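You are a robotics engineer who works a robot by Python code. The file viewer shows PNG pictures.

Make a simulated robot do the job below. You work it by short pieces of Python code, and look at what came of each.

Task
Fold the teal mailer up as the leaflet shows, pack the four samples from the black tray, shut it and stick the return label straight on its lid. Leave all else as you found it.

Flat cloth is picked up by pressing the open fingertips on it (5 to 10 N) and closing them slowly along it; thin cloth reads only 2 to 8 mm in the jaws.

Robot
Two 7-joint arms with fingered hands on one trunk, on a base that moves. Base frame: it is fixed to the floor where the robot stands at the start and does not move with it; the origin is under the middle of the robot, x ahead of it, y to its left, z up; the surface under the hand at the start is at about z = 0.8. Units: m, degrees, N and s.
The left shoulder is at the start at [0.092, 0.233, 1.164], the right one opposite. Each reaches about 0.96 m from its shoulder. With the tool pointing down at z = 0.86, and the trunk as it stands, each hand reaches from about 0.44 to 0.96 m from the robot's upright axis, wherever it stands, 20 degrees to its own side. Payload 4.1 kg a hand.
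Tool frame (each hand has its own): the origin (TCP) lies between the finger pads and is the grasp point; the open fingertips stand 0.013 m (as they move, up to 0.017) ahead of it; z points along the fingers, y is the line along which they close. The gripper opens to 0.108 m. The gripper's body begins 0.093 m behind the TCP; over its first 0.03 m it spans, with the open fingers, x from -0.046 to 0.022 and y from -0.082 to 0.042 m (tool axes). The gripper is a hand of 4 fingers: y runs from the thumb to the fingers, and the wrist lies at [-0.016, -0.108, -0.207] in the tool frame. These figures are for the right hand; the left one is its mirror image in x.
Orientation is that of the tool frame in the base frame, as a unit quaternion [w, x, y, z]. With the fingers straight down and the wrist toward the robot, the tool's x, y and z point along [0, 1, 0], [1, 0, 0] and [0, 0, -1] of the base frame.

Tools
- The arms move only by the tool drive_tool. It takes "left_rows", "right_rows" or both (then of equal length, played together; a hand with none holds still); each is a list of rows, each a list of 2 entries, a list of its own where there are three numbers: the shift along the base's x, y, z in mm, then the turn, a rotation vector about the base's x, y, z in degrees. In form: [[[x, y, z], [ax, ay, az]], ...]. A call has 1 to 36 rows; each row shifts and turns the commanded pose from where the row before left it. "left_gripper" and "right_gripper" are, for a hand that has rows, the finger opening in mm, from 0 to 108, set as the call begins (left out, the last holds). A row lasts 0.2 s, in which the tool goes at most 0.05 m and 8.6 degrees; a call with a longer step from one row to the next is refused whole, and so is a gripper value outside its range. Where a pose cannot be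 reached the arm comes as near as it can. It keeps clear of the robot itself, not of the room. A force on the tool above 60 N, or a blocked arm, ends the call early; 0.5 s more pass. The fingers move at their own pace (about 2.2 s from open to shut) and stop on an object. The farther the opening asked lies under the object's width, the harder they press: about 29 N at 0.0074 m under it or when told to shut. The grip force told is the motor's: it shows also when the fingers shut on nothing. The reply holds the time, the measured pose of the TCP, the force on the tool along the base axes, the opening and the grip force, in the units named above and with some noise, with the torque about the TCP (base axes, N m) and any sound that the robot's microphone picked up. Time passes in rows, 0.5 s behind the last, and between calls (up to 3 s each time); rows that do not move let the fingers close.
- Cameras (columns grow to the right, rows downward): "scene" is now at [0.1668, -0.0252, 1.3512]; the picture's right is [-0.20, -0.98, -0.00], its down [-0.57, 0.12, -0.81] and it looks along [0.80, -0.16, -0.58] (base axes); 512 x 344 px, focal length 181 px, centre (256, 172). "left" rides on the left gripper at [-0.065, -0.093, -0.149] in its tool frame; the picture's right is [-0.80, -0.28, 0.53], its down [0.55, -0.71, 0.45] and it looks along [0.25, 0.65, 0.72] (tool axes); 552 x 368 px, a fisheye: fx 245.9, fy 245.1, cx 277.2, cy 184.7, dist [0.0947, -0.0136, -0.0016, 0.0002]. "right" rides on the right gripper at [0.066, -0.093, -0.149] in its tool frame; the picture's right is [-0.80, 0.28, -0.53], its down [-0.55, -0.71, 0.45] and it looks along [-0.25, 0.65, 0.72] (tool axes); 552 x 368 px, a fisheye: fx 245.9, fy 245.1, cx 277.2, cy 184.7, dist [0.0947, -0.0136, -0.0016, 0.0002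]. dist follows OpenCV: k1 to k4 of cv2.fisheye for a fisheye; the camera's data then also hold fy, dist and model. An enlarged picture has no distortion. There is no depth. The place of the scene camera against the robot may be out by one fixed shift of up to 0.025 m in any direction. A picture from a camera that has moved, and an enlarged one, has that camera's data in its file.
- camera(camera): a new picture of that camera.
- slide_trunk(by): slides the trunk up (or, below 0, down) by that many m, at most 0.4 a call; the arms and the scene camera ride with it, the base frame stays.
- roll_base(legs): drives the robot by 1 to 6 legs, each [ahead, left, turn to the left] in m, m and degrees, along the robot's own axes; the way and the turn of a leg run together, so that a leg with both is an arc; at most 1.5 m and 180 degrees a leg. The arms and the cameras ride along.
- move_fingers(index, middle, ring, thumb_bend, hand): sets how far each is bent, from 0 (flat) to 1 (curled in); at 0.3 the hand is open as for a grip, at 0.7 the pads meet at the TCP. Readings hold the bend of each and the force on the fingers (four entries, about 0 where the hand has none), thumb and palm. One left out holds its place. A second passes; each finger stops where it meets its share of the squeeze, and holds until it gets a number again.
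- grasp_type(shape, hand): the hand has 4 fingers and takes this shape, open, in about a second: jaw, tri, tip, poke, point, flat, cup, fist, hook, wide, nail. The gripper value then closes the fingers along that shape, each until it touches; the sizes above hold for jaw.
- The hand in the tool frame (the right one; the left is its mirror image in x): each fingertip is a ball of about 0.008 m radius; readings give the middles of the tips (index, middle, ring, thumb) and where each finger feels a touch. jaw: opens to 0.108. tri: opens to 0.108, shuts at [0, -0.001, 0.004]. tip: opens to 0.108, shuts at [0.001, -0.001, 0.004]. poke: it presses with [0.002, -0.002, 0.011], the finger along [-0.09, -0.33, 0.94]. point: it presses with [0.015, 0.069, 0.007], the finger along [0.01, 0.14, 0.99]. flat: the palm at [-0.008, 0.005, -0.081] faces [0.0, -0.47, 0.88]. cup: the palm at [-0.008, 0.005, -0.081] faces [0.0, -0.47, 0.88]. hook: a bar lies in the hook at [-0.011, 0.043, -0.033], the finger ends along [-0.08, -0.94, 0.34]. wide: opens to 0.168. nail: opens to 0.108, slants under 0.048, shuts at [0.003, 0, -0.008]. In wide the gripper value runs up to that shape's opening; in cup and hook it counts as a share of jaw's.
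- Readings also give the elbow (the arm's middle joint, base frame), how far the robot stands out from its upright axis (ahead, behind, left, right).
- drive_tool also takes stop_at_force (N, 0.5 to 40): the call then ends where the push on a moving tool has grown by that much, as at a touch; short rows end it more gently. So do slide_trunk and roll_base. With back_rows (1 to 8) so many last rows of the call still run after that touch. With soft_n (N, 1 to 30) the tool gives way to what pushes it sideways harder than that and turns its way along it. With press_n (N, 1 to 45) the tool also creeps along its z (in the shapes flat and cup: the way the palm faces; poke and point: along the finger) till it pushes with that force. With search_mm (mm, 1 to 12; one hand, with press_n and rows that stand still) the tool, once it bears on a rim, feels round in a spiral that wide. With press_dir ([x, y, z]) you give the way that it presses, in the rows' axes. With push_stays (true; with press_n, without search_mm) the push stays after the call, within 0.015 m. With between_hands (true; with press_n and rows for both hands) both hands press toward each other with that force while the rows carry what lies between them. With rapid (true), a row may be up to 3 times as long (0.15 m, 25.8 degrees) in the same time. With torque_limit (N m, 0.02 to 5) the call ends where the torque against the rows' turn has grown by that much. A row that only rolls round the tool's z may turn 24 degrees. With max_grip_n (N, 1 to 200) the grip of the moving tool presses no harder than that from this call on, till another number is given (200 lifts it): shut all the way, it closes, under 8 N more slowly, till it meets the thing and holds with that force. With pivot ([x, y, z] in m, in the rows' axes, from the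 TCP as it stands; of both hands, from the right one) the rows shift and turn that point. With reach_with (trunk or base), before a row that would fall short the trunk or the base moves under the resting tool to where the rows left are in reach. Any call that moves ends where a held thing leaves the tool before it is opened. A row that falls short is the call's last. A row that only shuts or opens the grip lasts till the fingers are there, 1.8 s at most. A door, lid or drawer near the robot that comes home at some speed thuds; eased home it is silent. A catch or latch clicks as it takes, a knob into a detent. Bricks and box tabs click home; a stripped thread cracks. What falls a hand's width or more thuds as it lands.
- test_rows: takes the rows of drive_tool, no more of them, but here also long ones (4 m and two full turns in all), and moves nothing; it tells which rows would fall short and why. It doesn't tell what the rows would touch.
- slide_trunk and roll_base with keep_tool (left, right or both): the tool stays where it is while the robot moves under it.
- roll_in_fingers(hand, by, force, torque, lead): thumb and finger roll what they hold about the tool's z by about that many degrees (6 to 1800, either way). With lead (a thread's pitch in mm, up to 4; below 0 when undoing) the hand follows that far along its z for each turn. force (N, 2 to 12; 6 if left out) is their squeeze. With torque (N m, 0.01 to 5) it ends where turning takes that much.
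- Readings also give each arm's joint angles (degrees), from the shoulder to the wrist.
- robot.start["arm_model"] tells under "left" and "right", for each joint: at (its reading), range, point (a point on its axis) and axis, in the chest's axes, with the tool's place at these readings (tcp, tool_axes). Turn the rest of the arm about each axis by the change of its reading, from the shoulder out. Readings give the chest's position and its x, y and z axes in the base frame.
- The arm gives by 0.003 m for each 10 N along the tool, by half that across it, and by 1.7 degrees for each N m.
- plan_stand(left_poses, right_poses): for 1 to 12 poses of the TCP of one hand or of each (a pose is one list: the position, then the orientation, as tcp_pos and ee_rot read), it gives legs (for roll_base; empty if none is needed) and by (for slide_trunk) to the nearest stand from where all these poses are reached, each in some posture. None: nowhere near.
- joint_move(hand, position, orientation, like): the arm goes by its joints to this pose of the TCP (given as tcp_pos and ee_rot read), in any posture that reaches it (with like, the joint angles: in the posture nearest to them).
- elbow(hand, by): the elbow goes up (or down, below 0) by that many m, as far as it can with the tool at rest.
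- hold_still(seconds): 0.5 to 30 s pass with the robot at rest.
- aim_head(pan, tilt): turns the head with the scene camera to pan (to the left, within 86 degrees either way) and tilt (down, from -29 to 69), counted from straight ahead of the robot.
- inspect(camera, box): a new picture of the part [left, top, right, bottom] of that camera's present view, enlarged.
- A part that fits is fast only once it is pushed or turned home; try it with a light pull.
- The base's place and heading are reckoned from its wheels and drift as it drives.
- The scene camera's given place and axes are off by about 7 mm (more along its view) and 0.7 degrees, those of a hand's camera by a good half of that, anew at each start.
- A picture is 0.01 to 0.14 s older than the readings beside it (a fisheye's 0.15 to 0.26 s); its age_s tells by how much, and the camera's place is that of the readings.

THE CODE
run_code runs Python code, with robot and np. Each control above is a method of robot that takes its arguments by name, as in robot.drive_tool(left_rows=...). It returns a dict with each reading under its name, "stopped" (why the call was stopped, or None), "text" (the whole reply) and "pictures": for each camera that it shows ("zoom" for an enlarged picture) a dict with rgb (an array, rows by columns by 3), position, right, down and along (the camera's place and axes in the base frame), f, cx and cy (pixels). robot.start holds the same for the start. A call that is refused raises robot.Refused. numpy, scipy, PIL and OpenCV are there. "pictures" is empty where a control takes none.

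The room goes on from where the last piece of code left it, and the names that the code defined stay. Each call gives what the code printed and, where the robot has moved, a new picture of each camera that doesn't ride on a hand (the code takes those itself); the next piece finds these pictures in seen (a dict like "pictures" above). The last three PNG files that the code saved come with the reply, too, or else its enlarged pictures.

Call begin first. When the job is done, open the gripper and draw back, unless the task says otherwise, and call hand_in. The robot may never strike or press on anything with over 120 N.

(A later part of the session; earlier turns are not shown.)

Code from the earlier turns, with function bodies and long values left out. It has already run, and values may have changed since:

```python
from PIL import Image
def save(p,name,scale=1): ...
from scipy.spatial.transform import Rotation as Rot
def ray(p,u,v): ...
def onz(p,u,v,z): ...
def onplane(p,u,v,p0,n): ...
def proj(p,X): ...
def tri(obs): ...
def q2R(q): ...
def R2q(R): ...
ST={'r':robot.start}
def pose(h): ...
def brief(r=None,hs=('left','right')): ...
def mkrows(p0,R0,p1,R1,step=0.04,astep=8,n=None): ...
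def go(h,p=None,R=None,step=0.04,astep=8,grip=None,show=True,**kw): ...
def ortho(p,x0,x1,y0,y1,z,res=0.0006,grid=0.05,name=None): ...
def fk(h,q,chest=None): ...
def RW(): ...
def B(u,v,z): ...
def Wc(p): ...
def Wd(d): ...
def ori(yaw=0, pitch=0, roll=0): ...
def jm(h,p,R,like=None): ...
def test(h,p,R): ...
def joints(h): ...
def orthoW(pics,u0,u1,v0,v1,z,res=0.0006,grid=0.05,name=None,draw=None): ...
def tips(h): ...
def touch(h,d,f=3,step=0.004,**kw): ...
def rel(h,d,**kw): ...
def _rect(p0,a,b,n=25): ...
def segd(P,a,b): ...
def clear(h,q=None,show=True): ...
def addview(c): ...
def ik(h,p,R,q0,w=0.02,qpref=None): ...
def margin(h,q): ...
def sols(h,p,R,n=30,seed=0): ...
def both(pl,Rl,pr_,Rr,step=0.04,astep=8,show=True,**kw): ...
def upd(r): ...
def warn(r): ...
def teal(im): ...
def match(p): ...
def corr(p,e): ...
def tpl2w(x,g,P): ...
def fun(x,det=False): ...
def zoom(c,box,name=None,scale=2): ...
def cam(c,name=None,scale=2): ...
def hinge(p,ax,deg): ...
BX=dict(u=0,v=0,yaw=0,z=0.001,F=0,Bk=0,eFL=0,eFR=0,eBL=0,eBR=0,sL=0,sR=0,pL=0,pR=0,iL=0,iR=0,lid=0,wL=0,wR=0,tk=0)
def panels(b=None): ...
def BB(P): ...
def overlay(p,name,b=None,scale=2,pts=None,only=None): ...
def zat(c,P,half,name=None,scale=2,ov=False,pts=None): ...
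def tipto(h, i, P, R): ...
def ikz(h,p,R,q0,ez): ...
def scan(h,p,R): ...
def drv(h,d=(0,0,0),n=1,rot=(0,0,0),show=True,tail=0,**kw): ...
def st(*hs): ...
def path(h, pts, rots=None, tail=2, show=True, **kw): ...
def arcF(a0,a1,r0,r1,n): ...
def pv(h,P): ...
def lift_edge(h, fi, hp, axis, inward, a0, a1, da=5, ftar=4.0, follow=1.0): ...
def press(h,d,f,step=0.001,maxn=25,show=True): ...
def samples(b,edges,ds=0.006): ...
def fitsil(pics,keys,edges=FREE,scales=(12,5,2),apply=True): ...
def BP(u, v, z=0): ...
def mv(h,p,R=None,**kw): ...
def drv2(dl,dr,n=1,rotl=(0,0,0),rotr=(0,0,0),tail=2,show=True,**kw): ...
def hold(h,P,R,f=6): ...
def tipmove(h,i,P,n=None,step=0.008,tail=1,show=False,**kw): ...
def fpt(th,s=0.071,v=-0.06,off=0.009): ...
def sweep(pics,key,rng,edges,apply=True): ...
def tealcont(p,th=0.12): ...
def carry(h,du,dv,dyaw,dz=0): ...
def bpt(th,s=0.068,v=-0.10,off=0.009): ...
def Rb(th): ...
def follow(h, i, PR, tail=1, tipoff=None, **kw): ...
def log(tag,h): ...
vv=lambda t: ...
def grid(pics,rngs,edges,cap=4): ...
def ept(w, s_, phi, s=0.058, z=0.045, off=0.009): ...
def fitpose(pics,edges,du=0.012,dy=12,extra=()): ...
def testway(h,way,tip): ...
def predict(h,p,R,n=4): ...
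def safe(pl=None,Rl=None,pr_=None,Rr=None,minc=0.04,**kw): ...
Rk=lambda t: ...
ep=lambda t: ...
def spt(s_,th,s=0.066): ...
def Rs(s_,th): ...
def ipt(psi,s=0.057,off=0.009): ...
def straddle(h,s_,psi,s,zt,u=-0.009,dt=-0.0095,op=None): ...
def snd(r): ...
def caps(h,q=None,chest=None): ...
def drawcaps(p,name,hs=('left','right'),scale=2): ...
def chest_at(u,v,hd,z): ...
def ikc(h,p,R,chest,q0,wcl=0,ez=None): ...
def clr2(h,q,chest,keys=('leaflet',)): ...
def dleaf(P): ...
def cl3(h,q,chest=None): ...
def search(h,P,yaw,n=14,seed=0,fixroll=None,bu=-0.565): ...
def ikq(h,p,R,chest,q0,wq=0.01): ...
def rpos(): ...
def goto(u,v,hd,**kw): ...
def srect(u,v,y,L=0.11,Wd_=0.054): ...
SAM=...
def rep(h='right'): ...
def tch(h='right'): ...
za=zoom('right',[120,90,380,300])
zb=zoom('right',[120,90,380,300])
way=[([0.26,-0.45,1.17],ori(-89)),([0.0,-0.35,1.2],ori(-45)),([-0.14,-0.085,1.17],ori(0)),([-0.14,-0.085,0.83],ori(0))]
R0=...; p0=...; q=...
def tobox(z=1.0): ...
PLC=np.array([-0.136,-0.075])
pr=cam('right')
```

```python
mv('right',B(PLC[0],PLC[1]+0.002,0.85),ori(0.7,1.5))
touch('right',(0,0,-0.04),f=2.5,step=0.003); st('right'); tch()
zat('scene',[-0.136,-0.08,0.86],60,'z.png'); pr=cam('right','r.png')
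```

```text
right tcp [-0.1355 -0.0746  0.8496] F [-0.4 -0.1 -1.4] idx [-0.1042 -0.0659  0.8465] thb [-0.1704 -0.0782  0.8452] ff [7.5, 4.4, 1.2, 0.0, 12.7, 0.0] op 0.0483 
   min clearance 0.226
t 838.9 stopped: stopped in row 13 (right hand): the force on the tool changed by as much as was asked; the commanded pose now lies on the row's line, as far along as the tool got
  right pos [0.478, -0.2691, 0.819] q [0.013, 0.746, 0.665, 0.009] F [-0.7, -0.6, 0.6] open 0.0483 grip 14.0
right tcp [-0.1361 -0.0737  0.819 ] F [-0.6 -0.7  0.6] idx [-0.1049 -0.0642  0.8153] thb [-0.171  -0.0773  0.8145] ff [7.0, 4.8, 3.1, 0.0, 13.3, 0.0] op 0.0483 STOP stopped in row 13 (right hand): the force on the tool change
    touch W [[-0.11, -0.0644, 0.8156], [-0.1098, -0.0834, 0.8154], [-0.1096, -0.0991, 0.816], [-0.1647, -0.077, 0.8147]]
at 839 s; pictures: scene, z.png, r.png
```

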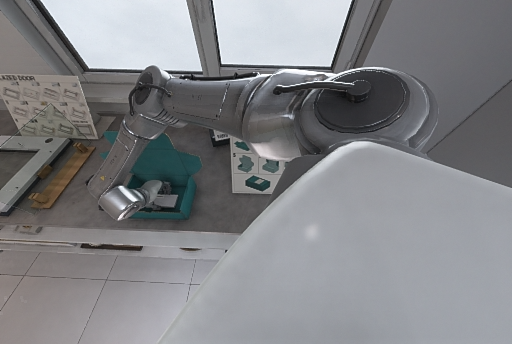

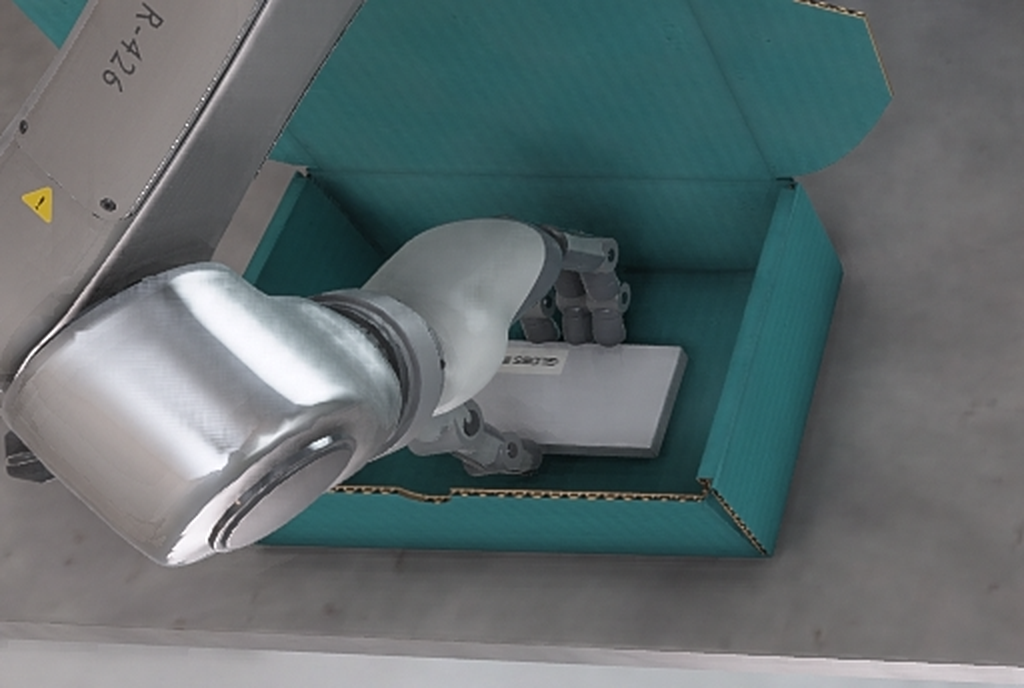

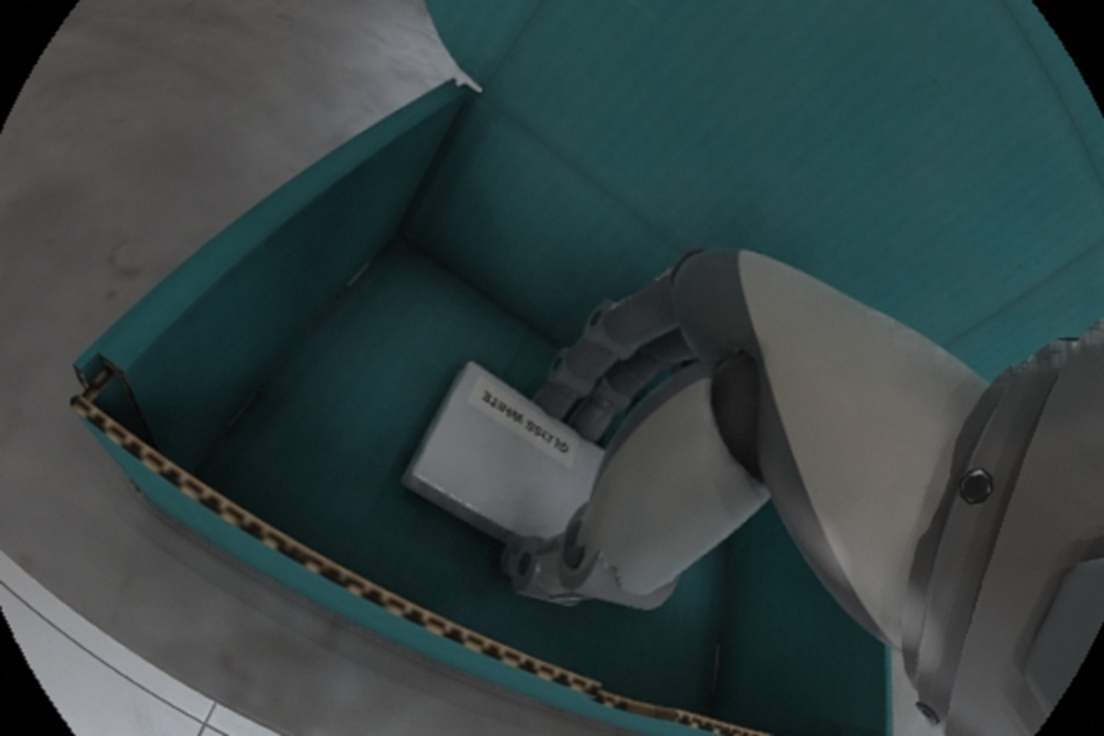

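```python
def release():
    drv('right',(0,0,0),4,right_gripper=62,show=False)
    drv('right',(0,0,0.02),3,show=False)
    mv('right',B(PLC[0]-0.004,PLC[1],0.93),ori(0.7,1.5),show=False)
    mv('right',B(-0.15,-0.085,1.02),ori(0,1),show=False)
def totray(u,v,z=0.90):
    mv('right',B(-0.16,-0.14,1.19),ori(0,1),show=False)
    mv('right',B(0.0,-0.36,1.21),ori(-45,1),show=False)
    mv('right',B(0.23,v,1.17),ori(-89,1),show=False)
    mv('right',B(u-0.01,v,1.0),ori(-89,1),show=False)
    mv('right',B(u,v,z),ori(-90,1)); rep()
release(); zat('scene',[-0.136,-0.08,0.84],60,'z.png')
totray(0.27,-0.53)
z2=zat('right',[0.26,-0.57,0.815],130)
orthoW([z2],0.17,0.37,-0.74,-0.46,0.815,res=0.00025,grid=0.02,name='o.png',draw=[srect(*s) for s in SAM.values()]);
```

```text
right tcp [ 0.2683 -0.5309  0.9   ] F [-0.2  0.4 -0.4] idx [ 0.2775 -0.5686  0.896 ] thb [ 0.2639 -0.4909  0.8961] ff [0.0, 0.0, 0.0, 0.0, 0.1, 0.0] op 0.0611 
   min clearance 0.115
  q [62.0, 76.4, -119.2, 52.1, -74.3, 72.0, -41.9] elbow [ 0.065 -0.567  1.341] chest z 1.347 {'upper': 0.213, 'fore': 0.175, 'fore2': 0.17, 'wrist': 0.12, 'cam': 0.168, 'hand': 0.143}
   clear right {'leaflet': (0.115, 'wrist'), 'sill': (0.117, 'cam')}
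at 858 s; pictures: scene, z.png, o.png
```

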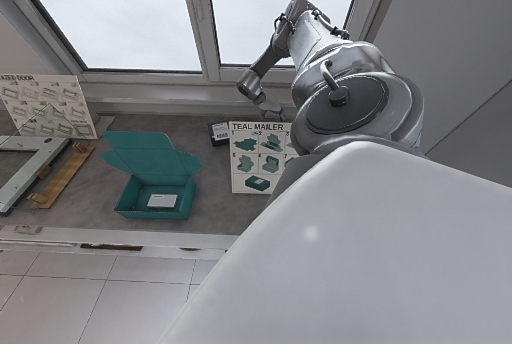

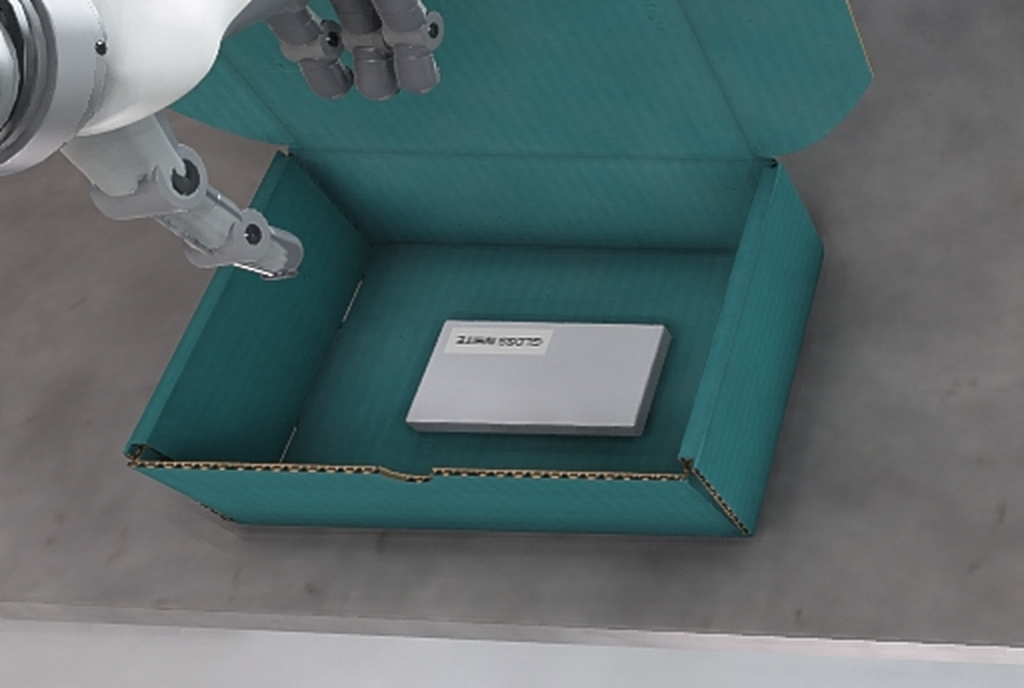

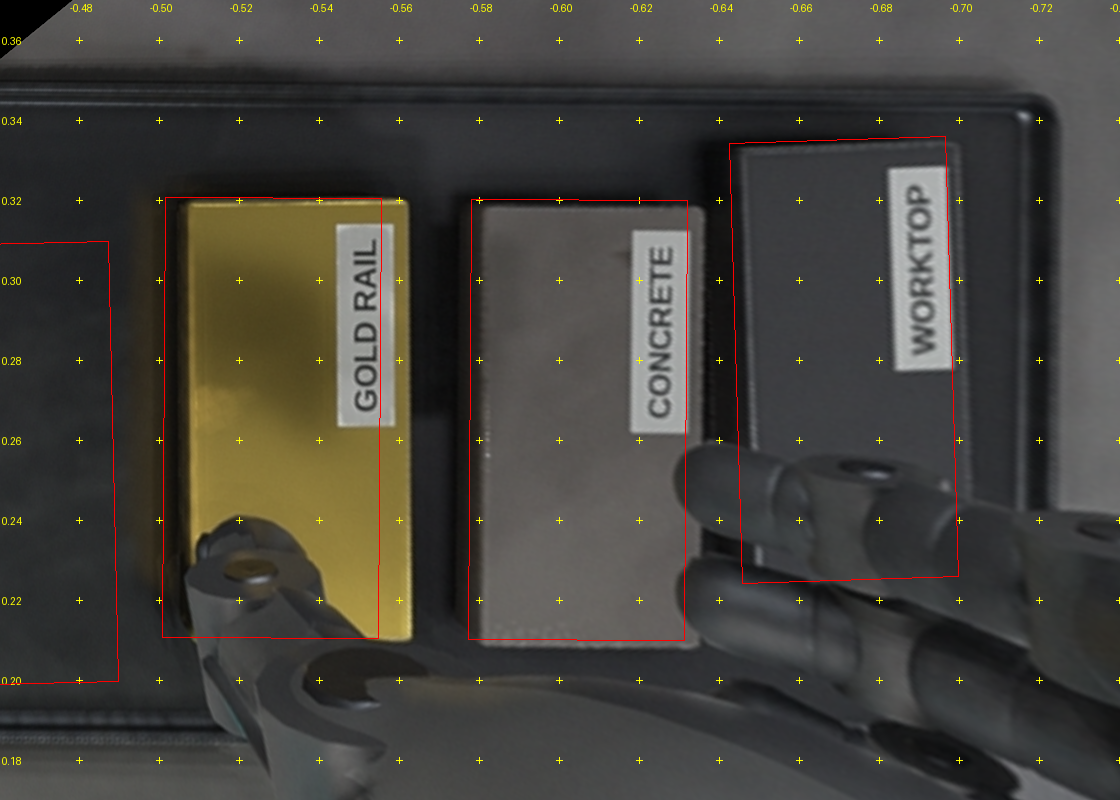

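```python
def tw(h='right'):
    r=ST['r']; p,R=pose(h)
    return [None if t is None else Wc(p+R.apply(t)) for t in r[h+'_touch']]
def sink(u,vgap,yaw=-90,maxleft=0.016):
    t=tips('right'); off=Wc(pose('right')[0])[1]-t[:2,1].mean()
    mv('right',B(u,vgap+off,0.86),ori(yaw,1),show=False)
    mv('right',B(u,vgap+off,0.831),ori(yaw,1)); rep()
    left=0
    for i in range(40):
        ff=np.array(ST['r']['right_finger forces']); T=tw()
        hi=[k for k in range(3) if T[k] is not None and T[k][2]>0.809 and ff[k]>1.0]
        lo=[k for k in range(4) if T[k] is not None and T[k][2]<=0.809 and ff[[0,1,2,4][k]]>0.8]
        if lo or ff.sum()>9 or Wc(pose('right')[0])[2]<0.8145: break
        if hi and left<maxleft: d=(0,0.0012,-0.0003); left+=0.0012
        else: d=(0,0,-0.0012)
        drv('right',d,1,tail=1,show=False)
    st('right'); tch(); print('left',left,'n',i)
sink(0.271,-0.5695)
z2=zat('right',[0.26,-0.53,0.815],110,'z.png')
```

```text
right tcp [ 0.2715 -0.5301  0.8312] F [-0.2  0.1 -0.1] idx [ 0.2803 -0.5678  0.827 ] thb [ 0.2676 -0.4901  0.8274] ff [0.0, 0.0, 0.0, 0.0, 0.1, 0.0] op 0.0611 
   min clearance 0.07
  q [52.7, 67.8, -116.7, 39.2, -69.5, 68.9, -45.5] elbow [ 0.055 -0.547  1.274] chest z 1.347 {'upper': 0.147, 'fore': 0.113, 'fore2': 0.12, 'wrist': 0.125, 'cam': 0.176, 'hand': 0.172}
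   clear right {'leaflet': (0.106, 'fore'), 'sill': (0.07, 'cam')}
Traceback (most recent call last):
  File "code129", line 18, in <module>
    sink(0.271,-0.5695)
    ~~~~^^^^^^^^^^^^^^^
  File "code129", line 10, in sink
    ff=np.array(ST['r']['right_finger forces']); T=tw()
                                                   ~~^^
  File "code129", line 3, in tw
    return [None if t is None else Wc(p+R.apply(t)) for t in r[h+'_touch']]
                                                             ~^^^^^^^^^^^^
KeyError: 'right_touch'
at 860 s; pictures: scene
```

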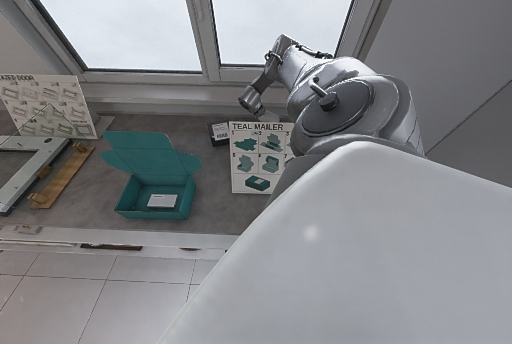

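```python
def tw(h='right'):
    r=ST['r']; p,R=pose(h)
    return [None if t is None else Wc(p+R.apply(t)) for t in r.get(h+'_touch',[None]*4)]
def tch(h='right'): print('    touch W',[None if t is None else t.round(4).tolist() for t in tw(h)])
def sink2(maxleft=0.016):
    left=0
    for i in range(40):
        ff=np.array(ST['r']['right_finger forces']); T=tw()
        hi=[k for k in range(3) if T[k] is not None and T[k][2]>0.809 and ff[k]>1.0]
        lo=[k for k in range(4) if T[k] is not None and T[k][2]<=0.809 and ff[[0,1,2,4][k]]>0.8]
        if lo or ff.sum()>9 or Wc(pose('right')[0])[2]<0.8145: break
        if hi and left<maxleft: d=(0,0.0012,-0.0003); left+=0.0012
        else: d=(0,0,-0.0012)
        drv('right',d,1,tail=1,show=False)
    st('right'); tch(); print('left',left,'n',i)
def sink(u,vgap,yaw=-90,maxleft=0.016):
    t=tips('right'); off=Wc(pose('right')[0])[1]-t[:2,1].mean()
    mv('right',B(u,vgap+off,0.86),ori(yaw,1),show=False)
    mv('right',B(u,vgap+off,0.831),ori(yaw,1)); rep(); sink2(maxleft)
sink2()
z2=zat('right',[0.26,-0.53,0.815],110,'z.png')
```

```text
right tcp [ 0.273  -0.5292  0.8182] F [-0.2 -0.3  3.9] idx [ 0.2818 -0.5669  0.814 ] thb [ 0.2691 -0.4901  0.8145] ff [0.0, 0.0, 0.1, 0.1, 3.7, 0.0] op 0.0622 
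    touch W [None, None, None, [0.2734, -0.4848, 0.8054]]
left 0 n 13
at 868 s; pictures: scene, z.png
```

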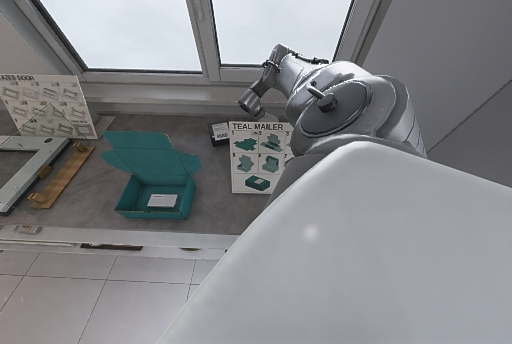

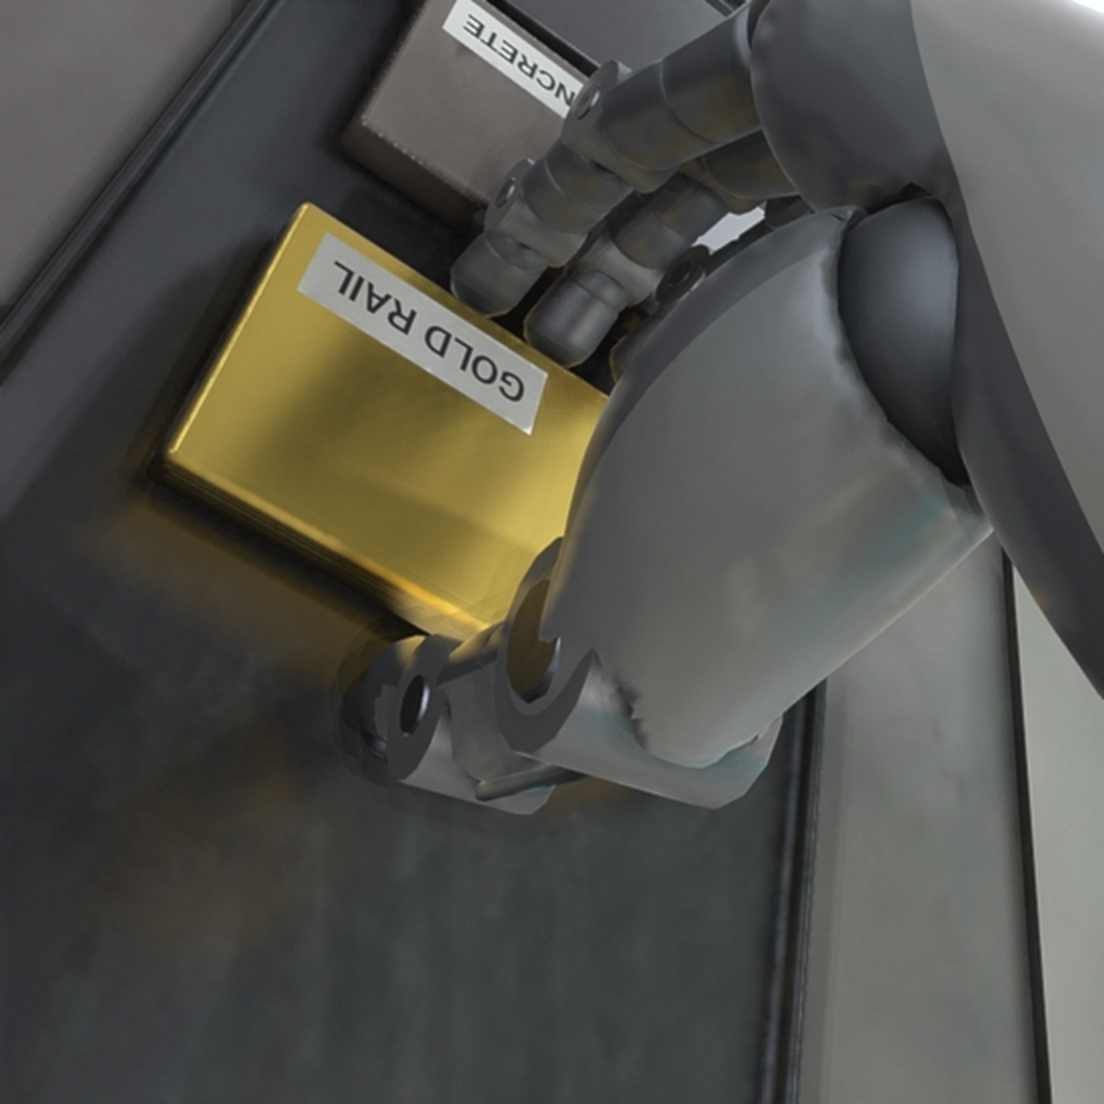

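```python
def grab(yaw=-90,pit=0.2,f=15):
    p,R=pose('right')
    go('right',p+[0,0,-0.0004],ori(yaw,pit),show=False); st('right'); tch()
    drv('right',(0,0,0),7,right_gripper=30,max_grip_n=f); tch()
    drv('right',(0,0,0.02),4,tail=2); tch()
    za=zoom('right',[120,90,380,300])
    upd(robot.hold_still(seconds=2)); print(ST['r']['right_mean force'])
    drv('right',(0,0,0.03),1,tail=1,show=False); drv('right',(0,0,-0.025),1,tail=1); tch()
    zb=zoom('right',[120,90,380,300])
    Image.fromarray(np.hstack([za['rgb'],zb['rgb']])).save('z.png')
grab()
```

```text
right tcp [ 0.2726 -0.5289  0.818 ] F [0.1 0.  2.6] idx [ 0.2815 -0.5665  0.8135] thb [ 0.2686 -0.4897  0.8146] ff [0.0, 0.1, 0.0, 0.0, 3.2, 0.0] op 0.0624 
    touch W [None, None, None, [0.2724, -0.4856, 0.805]]
right tcp [ 0.2725 -0.5291  0.8172] F [-0.2  0.9  3.9] idx [ 0.2815 -0.5601  0.8134] thb [ 0.2698 -0.4943  0.8141] ff [7.6, 6.0, 1.8, 0.0, 17.3, 0.0] op 0.0477 
    touch W [[0.2811, -0.5539, 0.8129], [0.2625, -0.5551, 0.8111], [0.2447, -0.5555, 0.8165], [0.2695, -0.4975, 0.8125]]
right tcp [ 0.2733 -0.5311  0.8345] F [-0.7  0.3 -1. ] idx [ 0.2816 -0.562   0.8297] thb [ 0.2705 -0.4964  0.8313] ff [7.9, 4.5, 2.1, 0.0, 14.8, 0.1] op 0.047 
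    touch W [[0.2826, -0.557, 0.8311], [0.2638, -0.5574, 0.8297], [0.2456, -0.5567, 0.833], [0.2699, -0.5022, 0.8311]]
[-0.04, 0.0, -1.05]
right tcp [ 0.2731 -0.5302  0.8404] F [ 0.  -0.8 -1.6] idx [ 0.2813 -0.5611  0.8356] thb [ 0.2703 -0.4955  0.8372] ff [7.7, 4.7, 2.2, 0.0, 14.6, 0.0] op 0.0471 
    touch W [[0.2823, -0.5571, 0.8374], [0.263, -0.557, 0.8364], [0.2454, -0.5568, 0.8381], [0.2693, -0.5012, 0.8374]]
at 876 s; pictures: scene, z.png
```

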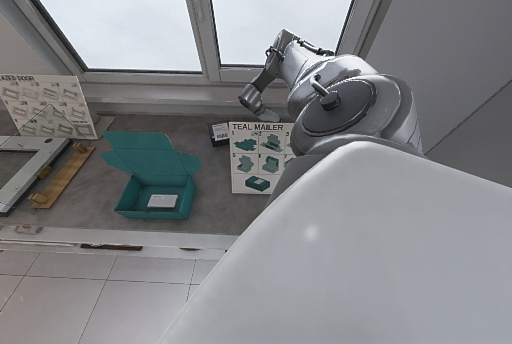

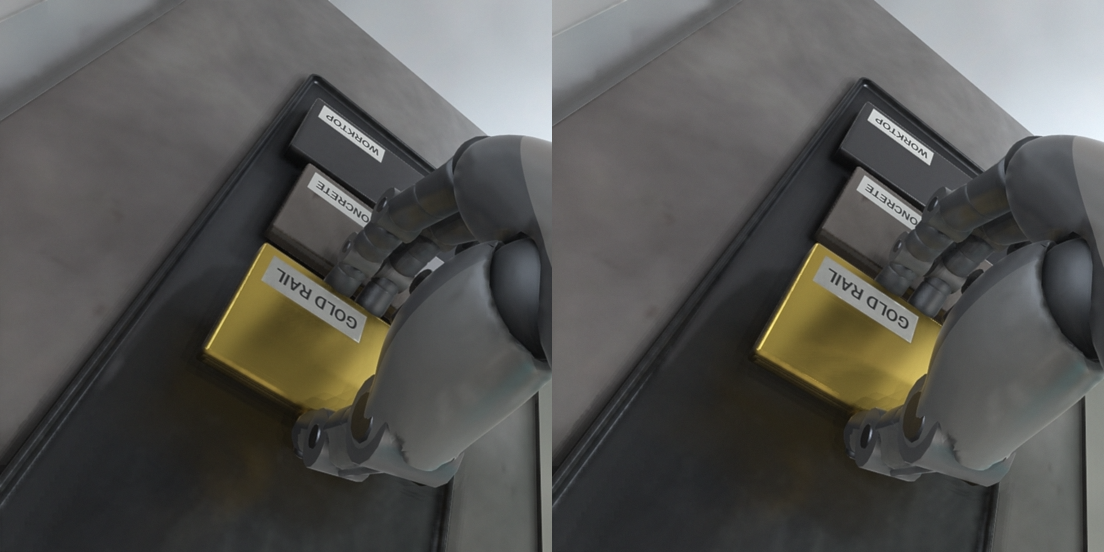

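```python
def place(n,pit=0.2):
    mv('right',B(*PLC,0.93),ori(0.7,pit),show=False)
    mv('right',B(PLC[0],PLC[1]+0.001,0.834+0.012*n),ori(0.7,pit),show=False)
    touch('right',(0,0,-0.024),f=2.5,step=0.002); st('right'); tch()
    zat('scene',[-0.136,-0.08,0.86],60,'z.png')
tobox(1.02); place(1)
```

```text
right tcp [-0.1482 -0.0854  1.0183] F [ 0.9 -0.1 -0.7] idx [-0.1174 -0.077   1.0136] thb [-0.183  -0.0884  1.0149] ff [8.1, 4.8, 1.4, 0.0, 14.2, 0.0] op 0.0475 
   min clearance 0.28
  q [93.1, 38.1, -105.2, 92.1, -108.9, 87.3, -41.1] elbow [-0.065 -0.296  1.416] chest z 1.3482 {'upper': 0.319, 'fore': 0.318, 'fore2': 0.336, 'wrist': 0.35, 'cam': 0.422, 'hand': 0.283}
   clear right {}
t 895.6 stopped: stopped in row 11 (right hand): the force on the tool changed by as much as was asked; the commanded pose now lies on the row's line, as far along as the tool got
  right pos [0.4785, -0.2683, 0.8279] q [0.002, 0.745, 0.667, 0.002] F [-0.3, 0.0, -0.1] open 0.0473 grip 15.4
right tcp [-0.1357 -0.0729  0.8279] F [-0.3 -0.  -0.1] idx [-0.105  -0.0633  0.8232] thb [-0.1705 -0.0762  0.8249] ff [7.5, 4.9, 2.1, 0.1, 14.4, 0.0] op 0.0473 STOP stopped in row 11 (right hand): the force on the tool change
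    touch W [[-0.1092, -0.0634, 0.8248], [-0.1097, -0.0809, 0.8233], [-0.1098, -0.1, 0.826], [-0.1643, -0.0761, 0.8247]]
at 896 s; pictures: scene, z.png
```

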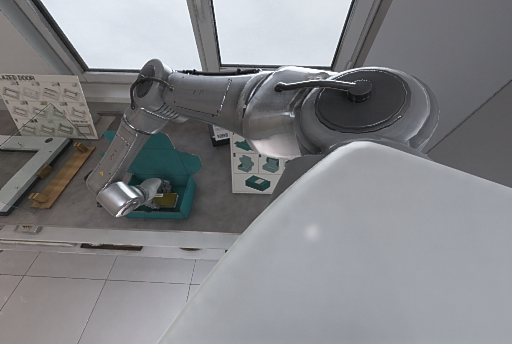

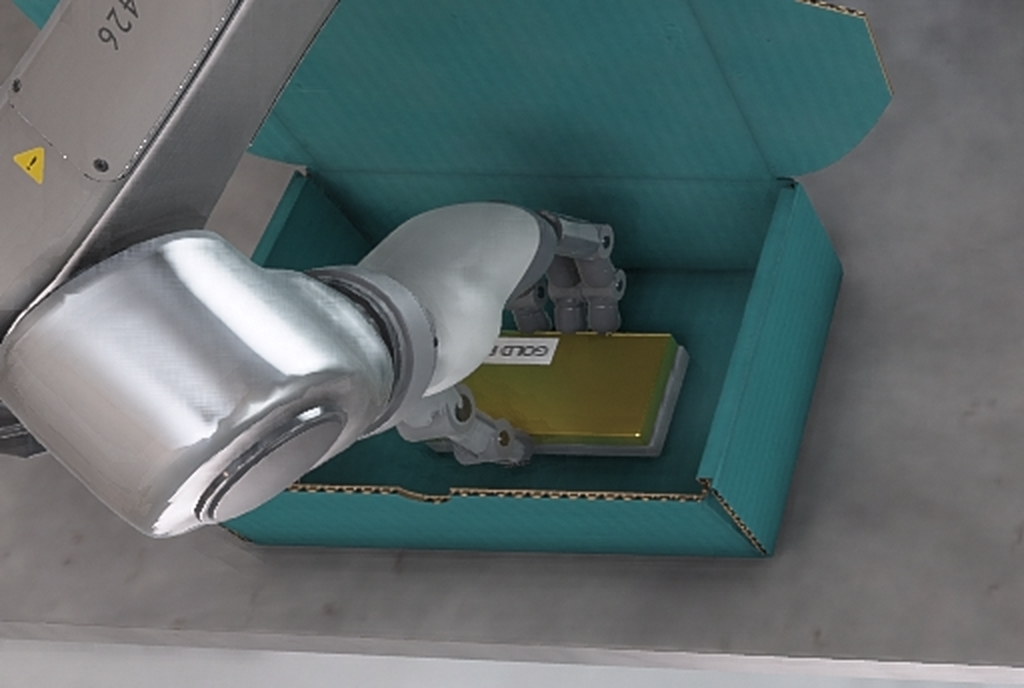

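```python
release(); zat('scene',[-0.136,-0.08,0.84],60,'z.png')
totray(0.27,-0.60)
z2=zat('right',[0.26,-0.63,0.815],130)
orthoW([z2],0.17,0.37,-0.76,-0.50,0.815,res=0.00025,grid=0.02,name='o.png',draw=[srect(*s) for s in SAM.values()]);
```

```text
right tcp [ 0.2677 -0.5997  0.8985] F [-0.4 -1.5 -0.6] idx [ 0.2759 -0.6392  0.894 ] thb [ 0.2633 -0.5606  0.8952] ff [0.1, 0.0, 0.0, 0.1, 0.1, 0.0] op 0.0629 
   min clearance 0.114
  q [57.1, 82.6, -117.4, 56.3, -76.0, 67.2, -43.5] elbow [ 0.06  -0.613  1.356] chest z 1.3509 {'upper': 0.225, 'fore': 0.182, 'fore2': 0.172, 'wrist': 0.12, 'cam': 0.167, 'hand': 0.142}
   clear right {'leaflet': (0.115, 'wrist'), 'sill': (0.115, 'cam')}
at 916 s; pictures: scene, z.png, o.png
```

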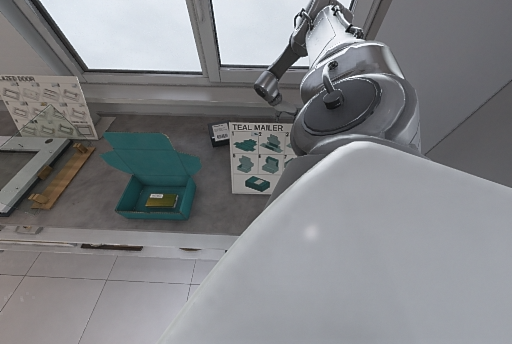

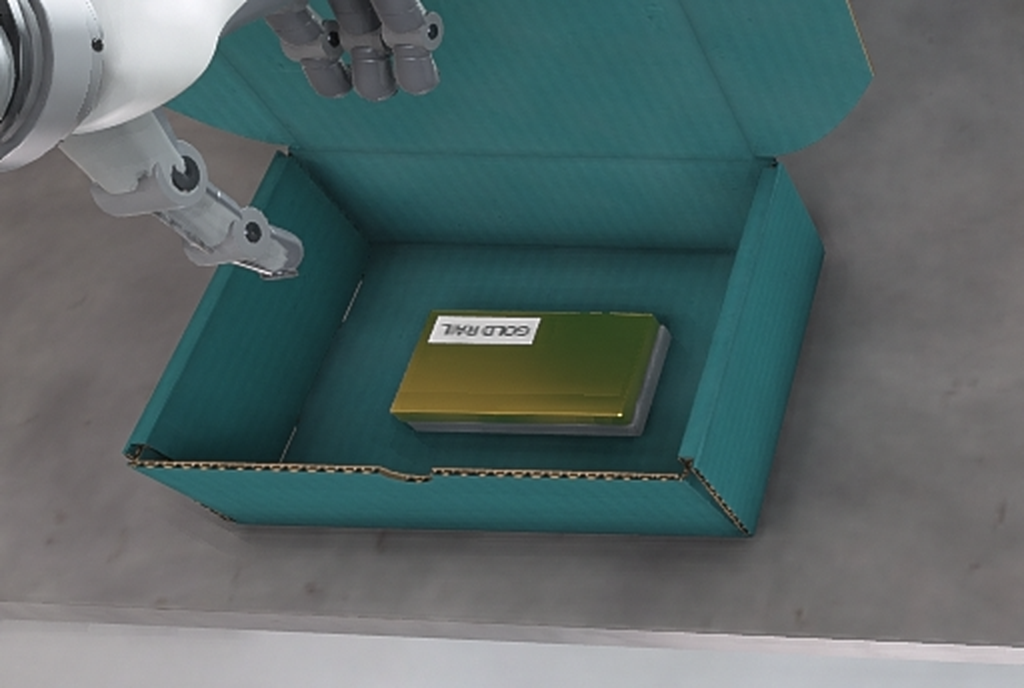

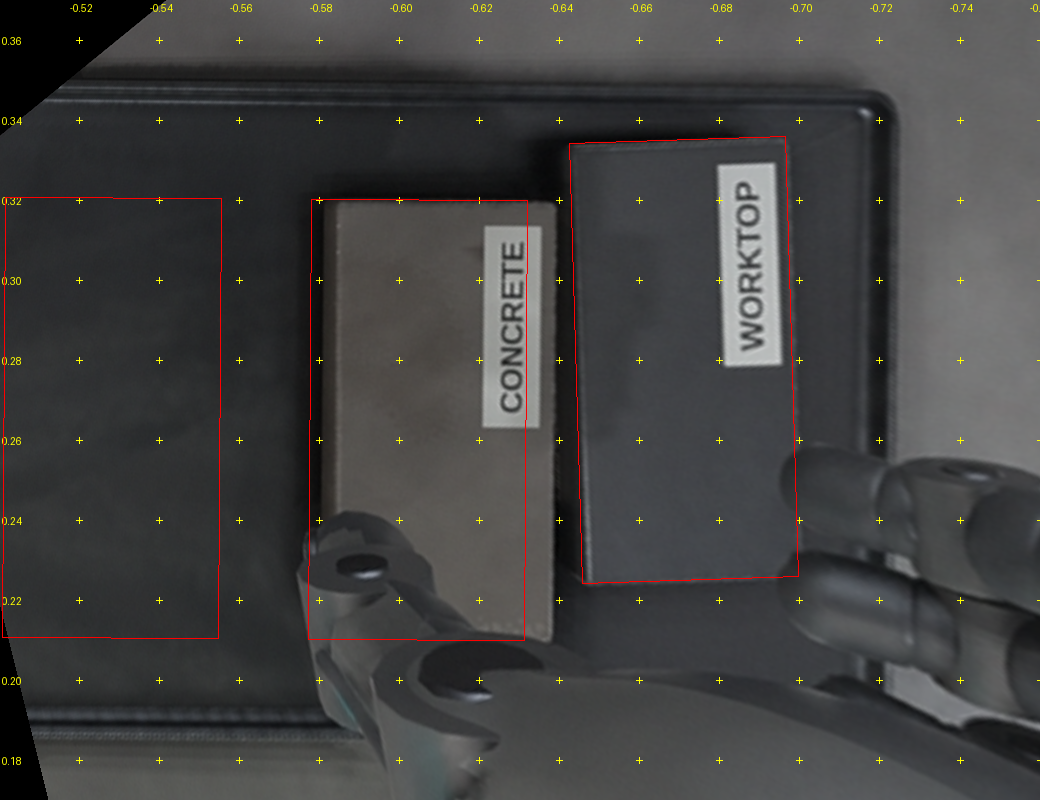

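```python
u=0.271; t=tips('right'); off=Wc(pose('right')[0])[1]-t[:2,1].mean()
mv('right',B(u,-0.6415+off,0.86),ori(-90,4),show=False)
mv('right',B(u,-0.6415+off,0.831),ori(-90,4)); rep()
e=-0.6415-tips('right')[:2,1].mean(); drv('right',(0,e,0),1,tail=1)
press('right',(0,0,-1),1.5,step=0.0008,maxn=14); tch()
z2=zat('right',[0.26,-0.61,0.815],110,'z0.png',scale=1)
for i in range(10):
    f=sum(ST['r']['right_finger forces'])
    drv('right',(0,0.0015,-0.0005 if f<2.5 else 0),1,tail=1); tch()
z2=zat('right',[0.26,-0.61,0.815],110,'z.png',scale=1)
```

```text
right tcp [ 0.271  -0.6008  0.8306] F [0.1 0.3 0. ] idx [ 0.2788 -0.6406  0.8285] thb [ 0.2669 -0.562   0.825 ] ff [0.1, 0.1, 0.0, 0.1, 0.1, 0.0] op 0.0629 
   min clearance 0.068
  q [48.6, 71.7, -116.1, 42.2, -72.1, 66.6, -45.8] elbow [ 0.057 -0.583  1.28 ] chest z 1.3509 {'upper': 0.154, 'fore': 0.116, 'fore2': 0.12, 'wrist': 0.124, 'cam': 0.176, 'hand': 0.172}
   clear right {'leaflet': (0.109, 'fore'), 'sill': (0.068, 'cam')}
right tcp [ 0.2711 -0.6011  0.8304] F [ 0.5  0.2 -0.5] idx [ 0.279  -0.6408  0.8283] thb [ 0.267  -0.5622  0.8248] ff [0.0, 0.0, 0.1, 0.1, 0.0, 0.0] op 0.0629 
right tcp [ 0.272  -0.6015  0.8247] F [-1.  -0.4  1.4] idx [ 0.2809 -0.6402  0.8239] thb [ 0.2679 -0.5627  0.819 ] ff [1.6, 0.1, 0.1, 0.0, 0.0, 0.1] op 0.0617 
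    touch W [[0.2853, -0.6435, 0.8161], None, None, None]
right tcp [ 0.2708 -0.6006  0.8255] F [-0.2 -0.9  2.4] idx [ 0.2796 -0.6399  0.8234] thb [ 0.2668 -0.5618  0.8197] ff [2.7, 0.0, 0.0, 0.0, 0.1, 0.0] op 0.0629 
    touch W [[0.2843, -0.6437, 0.816], None, None, None]
right tcp [ 0.2724 -0.6008  0.8258] F [-0.6 -1.3  2.9] idx [ 0.2812 -0.64    0.8254] thb [ 0.2684 -0.562   0.82  ] ff [2.5, 0.1, 0.0, 0.1, 0.0, 0.0] op 0.0624 
    touch W [[0.2853, -0.6435, 0.8151], None, None, None]
right tcp [ 0.2725 -0.5986  0.8247] F [-0.3  0.2  2.5] idx [ 0.2802 -0.6355  0.8234] thb [ 0.2685 -0.5598  0.8189] ff [0.5, 1.0, 0.0, 0.0, 0.1, 0.0] op 0.0616 
    touch W [[0.2803, -0.6367, 0.8165], [0.2636, -0.6364, 0.8151], None, None]
right tcp [ 0.2711 -0.5969  0.8238] F [1.1 0.4 2.3] idx [ 0.2797 -0.6359  0.8228] thb [ 0.2671 -0.5581  0.818 ] ff [0.5, 1.9, 0.0, 0.0, 0.0, 0.0] op 0.063 
    touch W [[0.2787, -0.6358, 0.8156], [0.2613, -0.6355, 0.8144], None, None]
right tcp [ 0.2692 -0.5944  0.8248] F [-0.6 -0.9  2.7] idx [ 0.278  -0.6338  0.8237] thb [ 0.2651 -0.5557  0.819 ] ff [0.5, 2.8, 0.0, 0.0, 0.0, 0.0] op 0.0634 
    touch W [[0.2774, -0.6334, 0.8164], [0.2594, -0.6344, 0.8155], None, None]
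right tcp [ 0.2718 -0.5941  0.8251] F [-0.2 -1.4  4. ] idx [ 0.2809 -0.6324  0.8241] thb [ 0.2678 -0.5553  0.8193] ff [0.2, 4.4, 0.0, 0.1, 0.0, 0.1] op 0.0622 
    touch W [None, [0.2632, -0.6331, 0.8167], None, None]
right tcp [ 0.2709 -0.5919  0.824 ] F [ 0.2 -0.8  3.9] idx [ 0.2788 -0.63    0.8224] thb [ 0.2668 -0.5531  0.8182] ff [0.4, 3.4, 0.1, 0.1, 0.0, 0.0] op 0.0623 
    touch W [None, [0.2615, -0.6294, 0.816], None, None]
right tcp [ 0.2708 -0.5912  0.8256] F [ 0.8 -0.7  3.6] idx [ 0.2787 -0.6293  0.8239] thb [ 0.2667 -0.5524  0.8198] ff [0.4, 2.7, 0.1, 0.0, 0.1, 0.1] op 0.0623 
    touch W [[0.2787, -0.6284, 0.8178], [0.2603, -0.6296, 0.8176], None, None]
right tcp [ 0.2718 -0.5891  0.8246] F [-1.4 -1.1  4.2] idx [ 0.2804 -0.6279  0.8237] thb [ 0.2678 -0.5503  0.8188] ff [0.5, 3.0, 0.0, 0.0, 0.1, 0.0] op 0.0623 
    touch W [[0.2805, -0.6274, 0.8163], [0.2613, -0.6266, 0.8161], None, None]
right tcp [ 0.2699 -0.5866  0.8244] F [ 1.7 -0.5  3.2] idx [ 0.2794 -0.626   0.823 ] thb [ 0.2658 -0.5478  0.8186] ff [0.6, 4.0, 0.1, 0.0, 0.1, 0.1] op 0.0624 
    touch W [[0.2784, -0.6251, 0.8164], [0.2603, -0.6257, 0.8167], None, None]
at 929 s; pictures: scene, z0.png, z.png
```

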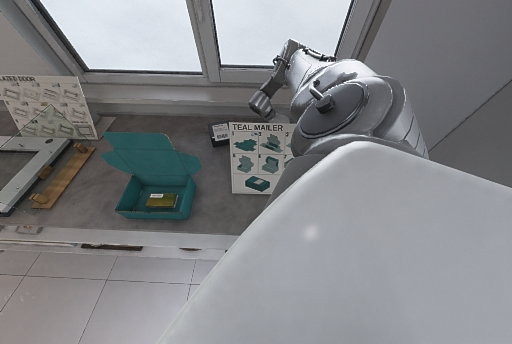

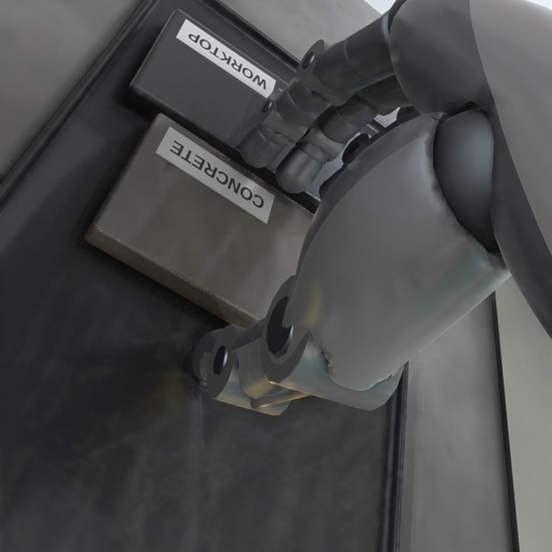

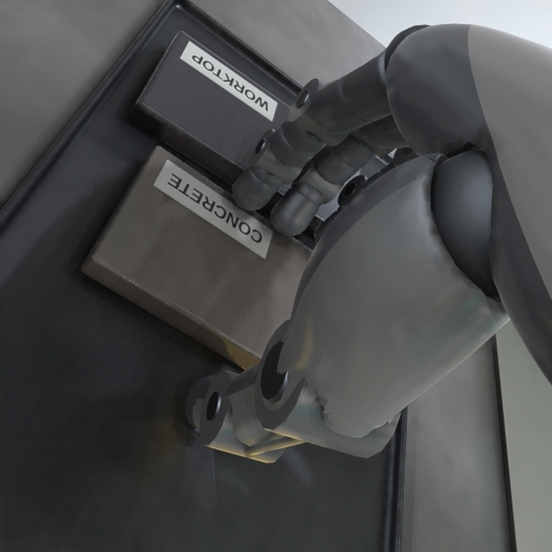

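```python
drv('right',(0,0.012,0),6,tail=1); tch()
drv('right',(0,0,0.02),2,show=False)
mv('right',B(0.27,-0.59,0.89),ori(-90,1))
z2=zat('right',[0.26,-0.62,0.815],130)
orthoW([z2],0.17,0.37,-0.76,-0.50,0.815,res=0.00025,grid=0.02,name='o.png',draw=[srect(*s) for s in SAM.values()]);
```

```text
right tcp [ 0.2712 -0.5756  0.8245] F [-0.5 -2.   3.1] idx [ 0.2792 -0.6143  0.8231] thb [ 0.2671 -0.5369  0.8187] ff [0.2, 3.0, 0.1, 0.1, 0.0, 0.0] op 0.0622 
    touch W [None, [0.2618, -0.6135, 0.8152], None, None]
right tcp [ 0.2689 -0.5918  0.891 ] F [-0.2  0.9 -0.1] idx [ 0.2774 -0.6296  0.8882] thb [ 0.2648 -0.5527  0.8875] ff [0.0, 0.0, 0.0, 0.0, 0.0, 0.1] op 0.0625 
   min clearance 0.073
at 934 s; pictures: scene, o.png
```

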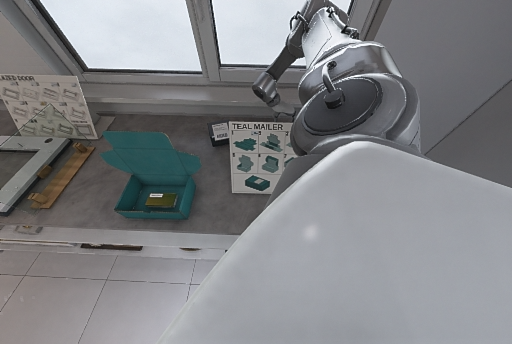

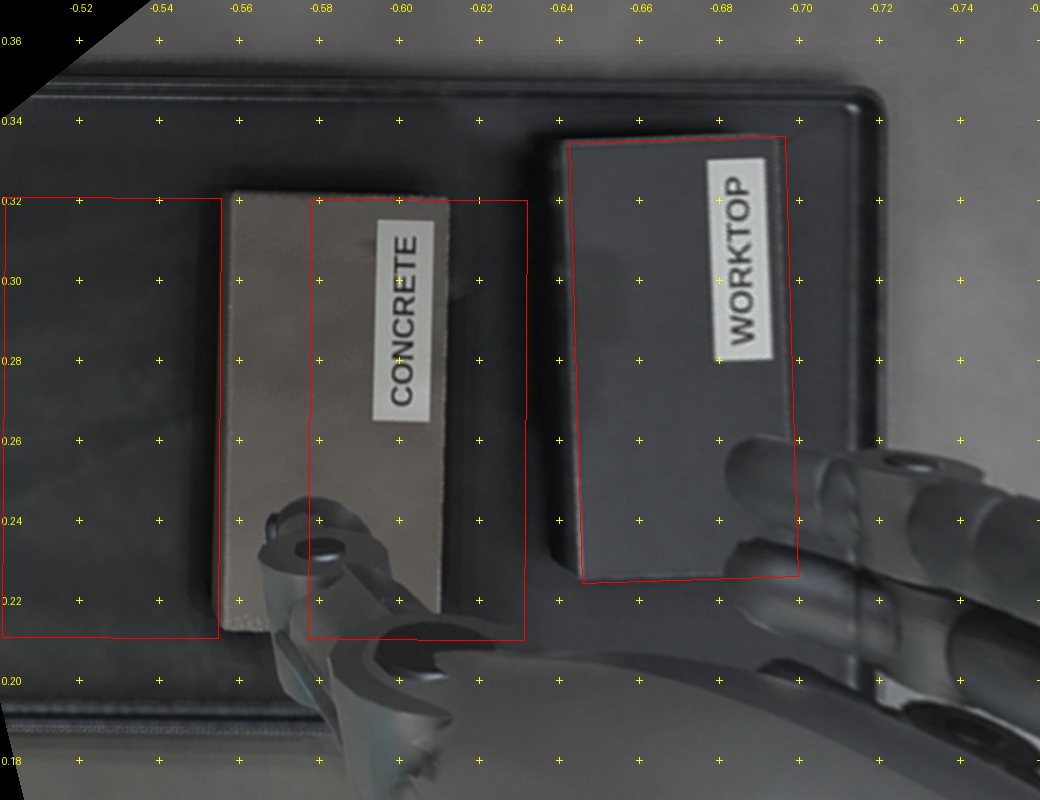

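```python
sink(0.272,-0.6225,yaw=-91,maxleft=0.004)
grab(yaw=-91,f=17)
```

```text
right tcp [ 0.2702 -0.5849  0.8324] F [ 0.1 -0.1  0.9] idx [ 0.2779 -0.623   0.8296] thb [ 0.2667 -0.5458  0.8289] ff [0.0, 0.1, 0.0, 0.1, 0.1, 0.0] op 0.0625 
   min clearance 0.071
  q [50.2, 72.6, -117.0, 43.7, -69.3, 65.5, -45.9] elbow [ 0.058 -0.58   1.286] chest z 1.3479 {'upper': 0.16, 'fore': 0.122, 'fore2': 0.126, 'wrist': 0.125, 'cam': 0.176, 'hand': 0.17}
   clear right {'leaflet': (0.115, 'fore'), 'sill': (0.071, 'cam')}
right tcp [ 0.2724 -0.583   0.8176] F [0.2 0.  3.2] idx [ 0.2802 -0.6211  0.8148] thb [ 0.269  -0.5439  0.8141] ff [0.0, 0.0, 0.0, 0.0, 2.2, 0.0] op 0.0623 
    touch W [None, None, None, [0.274, -0.5389, 0.8038]]
left 0 n 13
right tcp [ 0.2726 -0.5837  0.8168] F [ 0.9 -0.2  2.4] idx [ 0.2804 -0.6217  0.8133] thb [ 0.2692 -0.5445  0.814 ] ff [0.4, 2.0, 0.1, 0.0, 0.1, 0.0] op 0.0623 
    touch W [[0.2856, -0.625, 0.8037], [0.2579, -0.6217, 0.8038], None, None]
right tcp [ 0.2725 -0.5836  0.8168] F [-0.5  1.1  2.1] idx [ 0.2811 -0.6152  0.8123] thb [ 0.2706 -0.5497  0.8138] ff [11.6, 5.3, 2.5, 0.0, 17.1, 0.0] op 0.0481 
    touch W [[0.2804, -0.6115, 0.8106], [0.264, -0.6091, 0.8129], [0.2451, -0.6093, 0.8157], [0.2701, -0.5539, 0.8132]]
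right tcp [ 0.2726 -0.5846  0.8351] F [0.2 0.  0.1] idx [ 0.2813 -0.6162  0.8306] thb [ 0.2706 -0.5507  0.8322] ff [8.9, 5.2, 2.4, 0.0, 16.5, 0.1] op 0.0479 
    touch W [[0.2811, -0.6105, 0.8308], [0.2616, -0.6107, 0.8304], [0.245, -0.6104, 0.8336], [0.27, -0.5553, 0.8321]]
[-0.03, 0.03, -0.52]
right tcp [ 0.2712 -0.5848  0.8404] F [ 0.1 -0.3 -0.1] idx [ 0.2798 -0.6164  0.8359] thb [ 0.2691 -0.5509  0.8375] ff [8.9, 5.3, 2.4, 0.0, 16.6, 0.0] op 0.0479 
    touch W [[0.2794, -0.6115, 0.8365], [0.2616, -0.6111, 0.8355], [0.2442, -0.6103, 0.8392], [0.2691, -0.5562, 0.8372]]
at 952 s; pictures: scene, z.png
```

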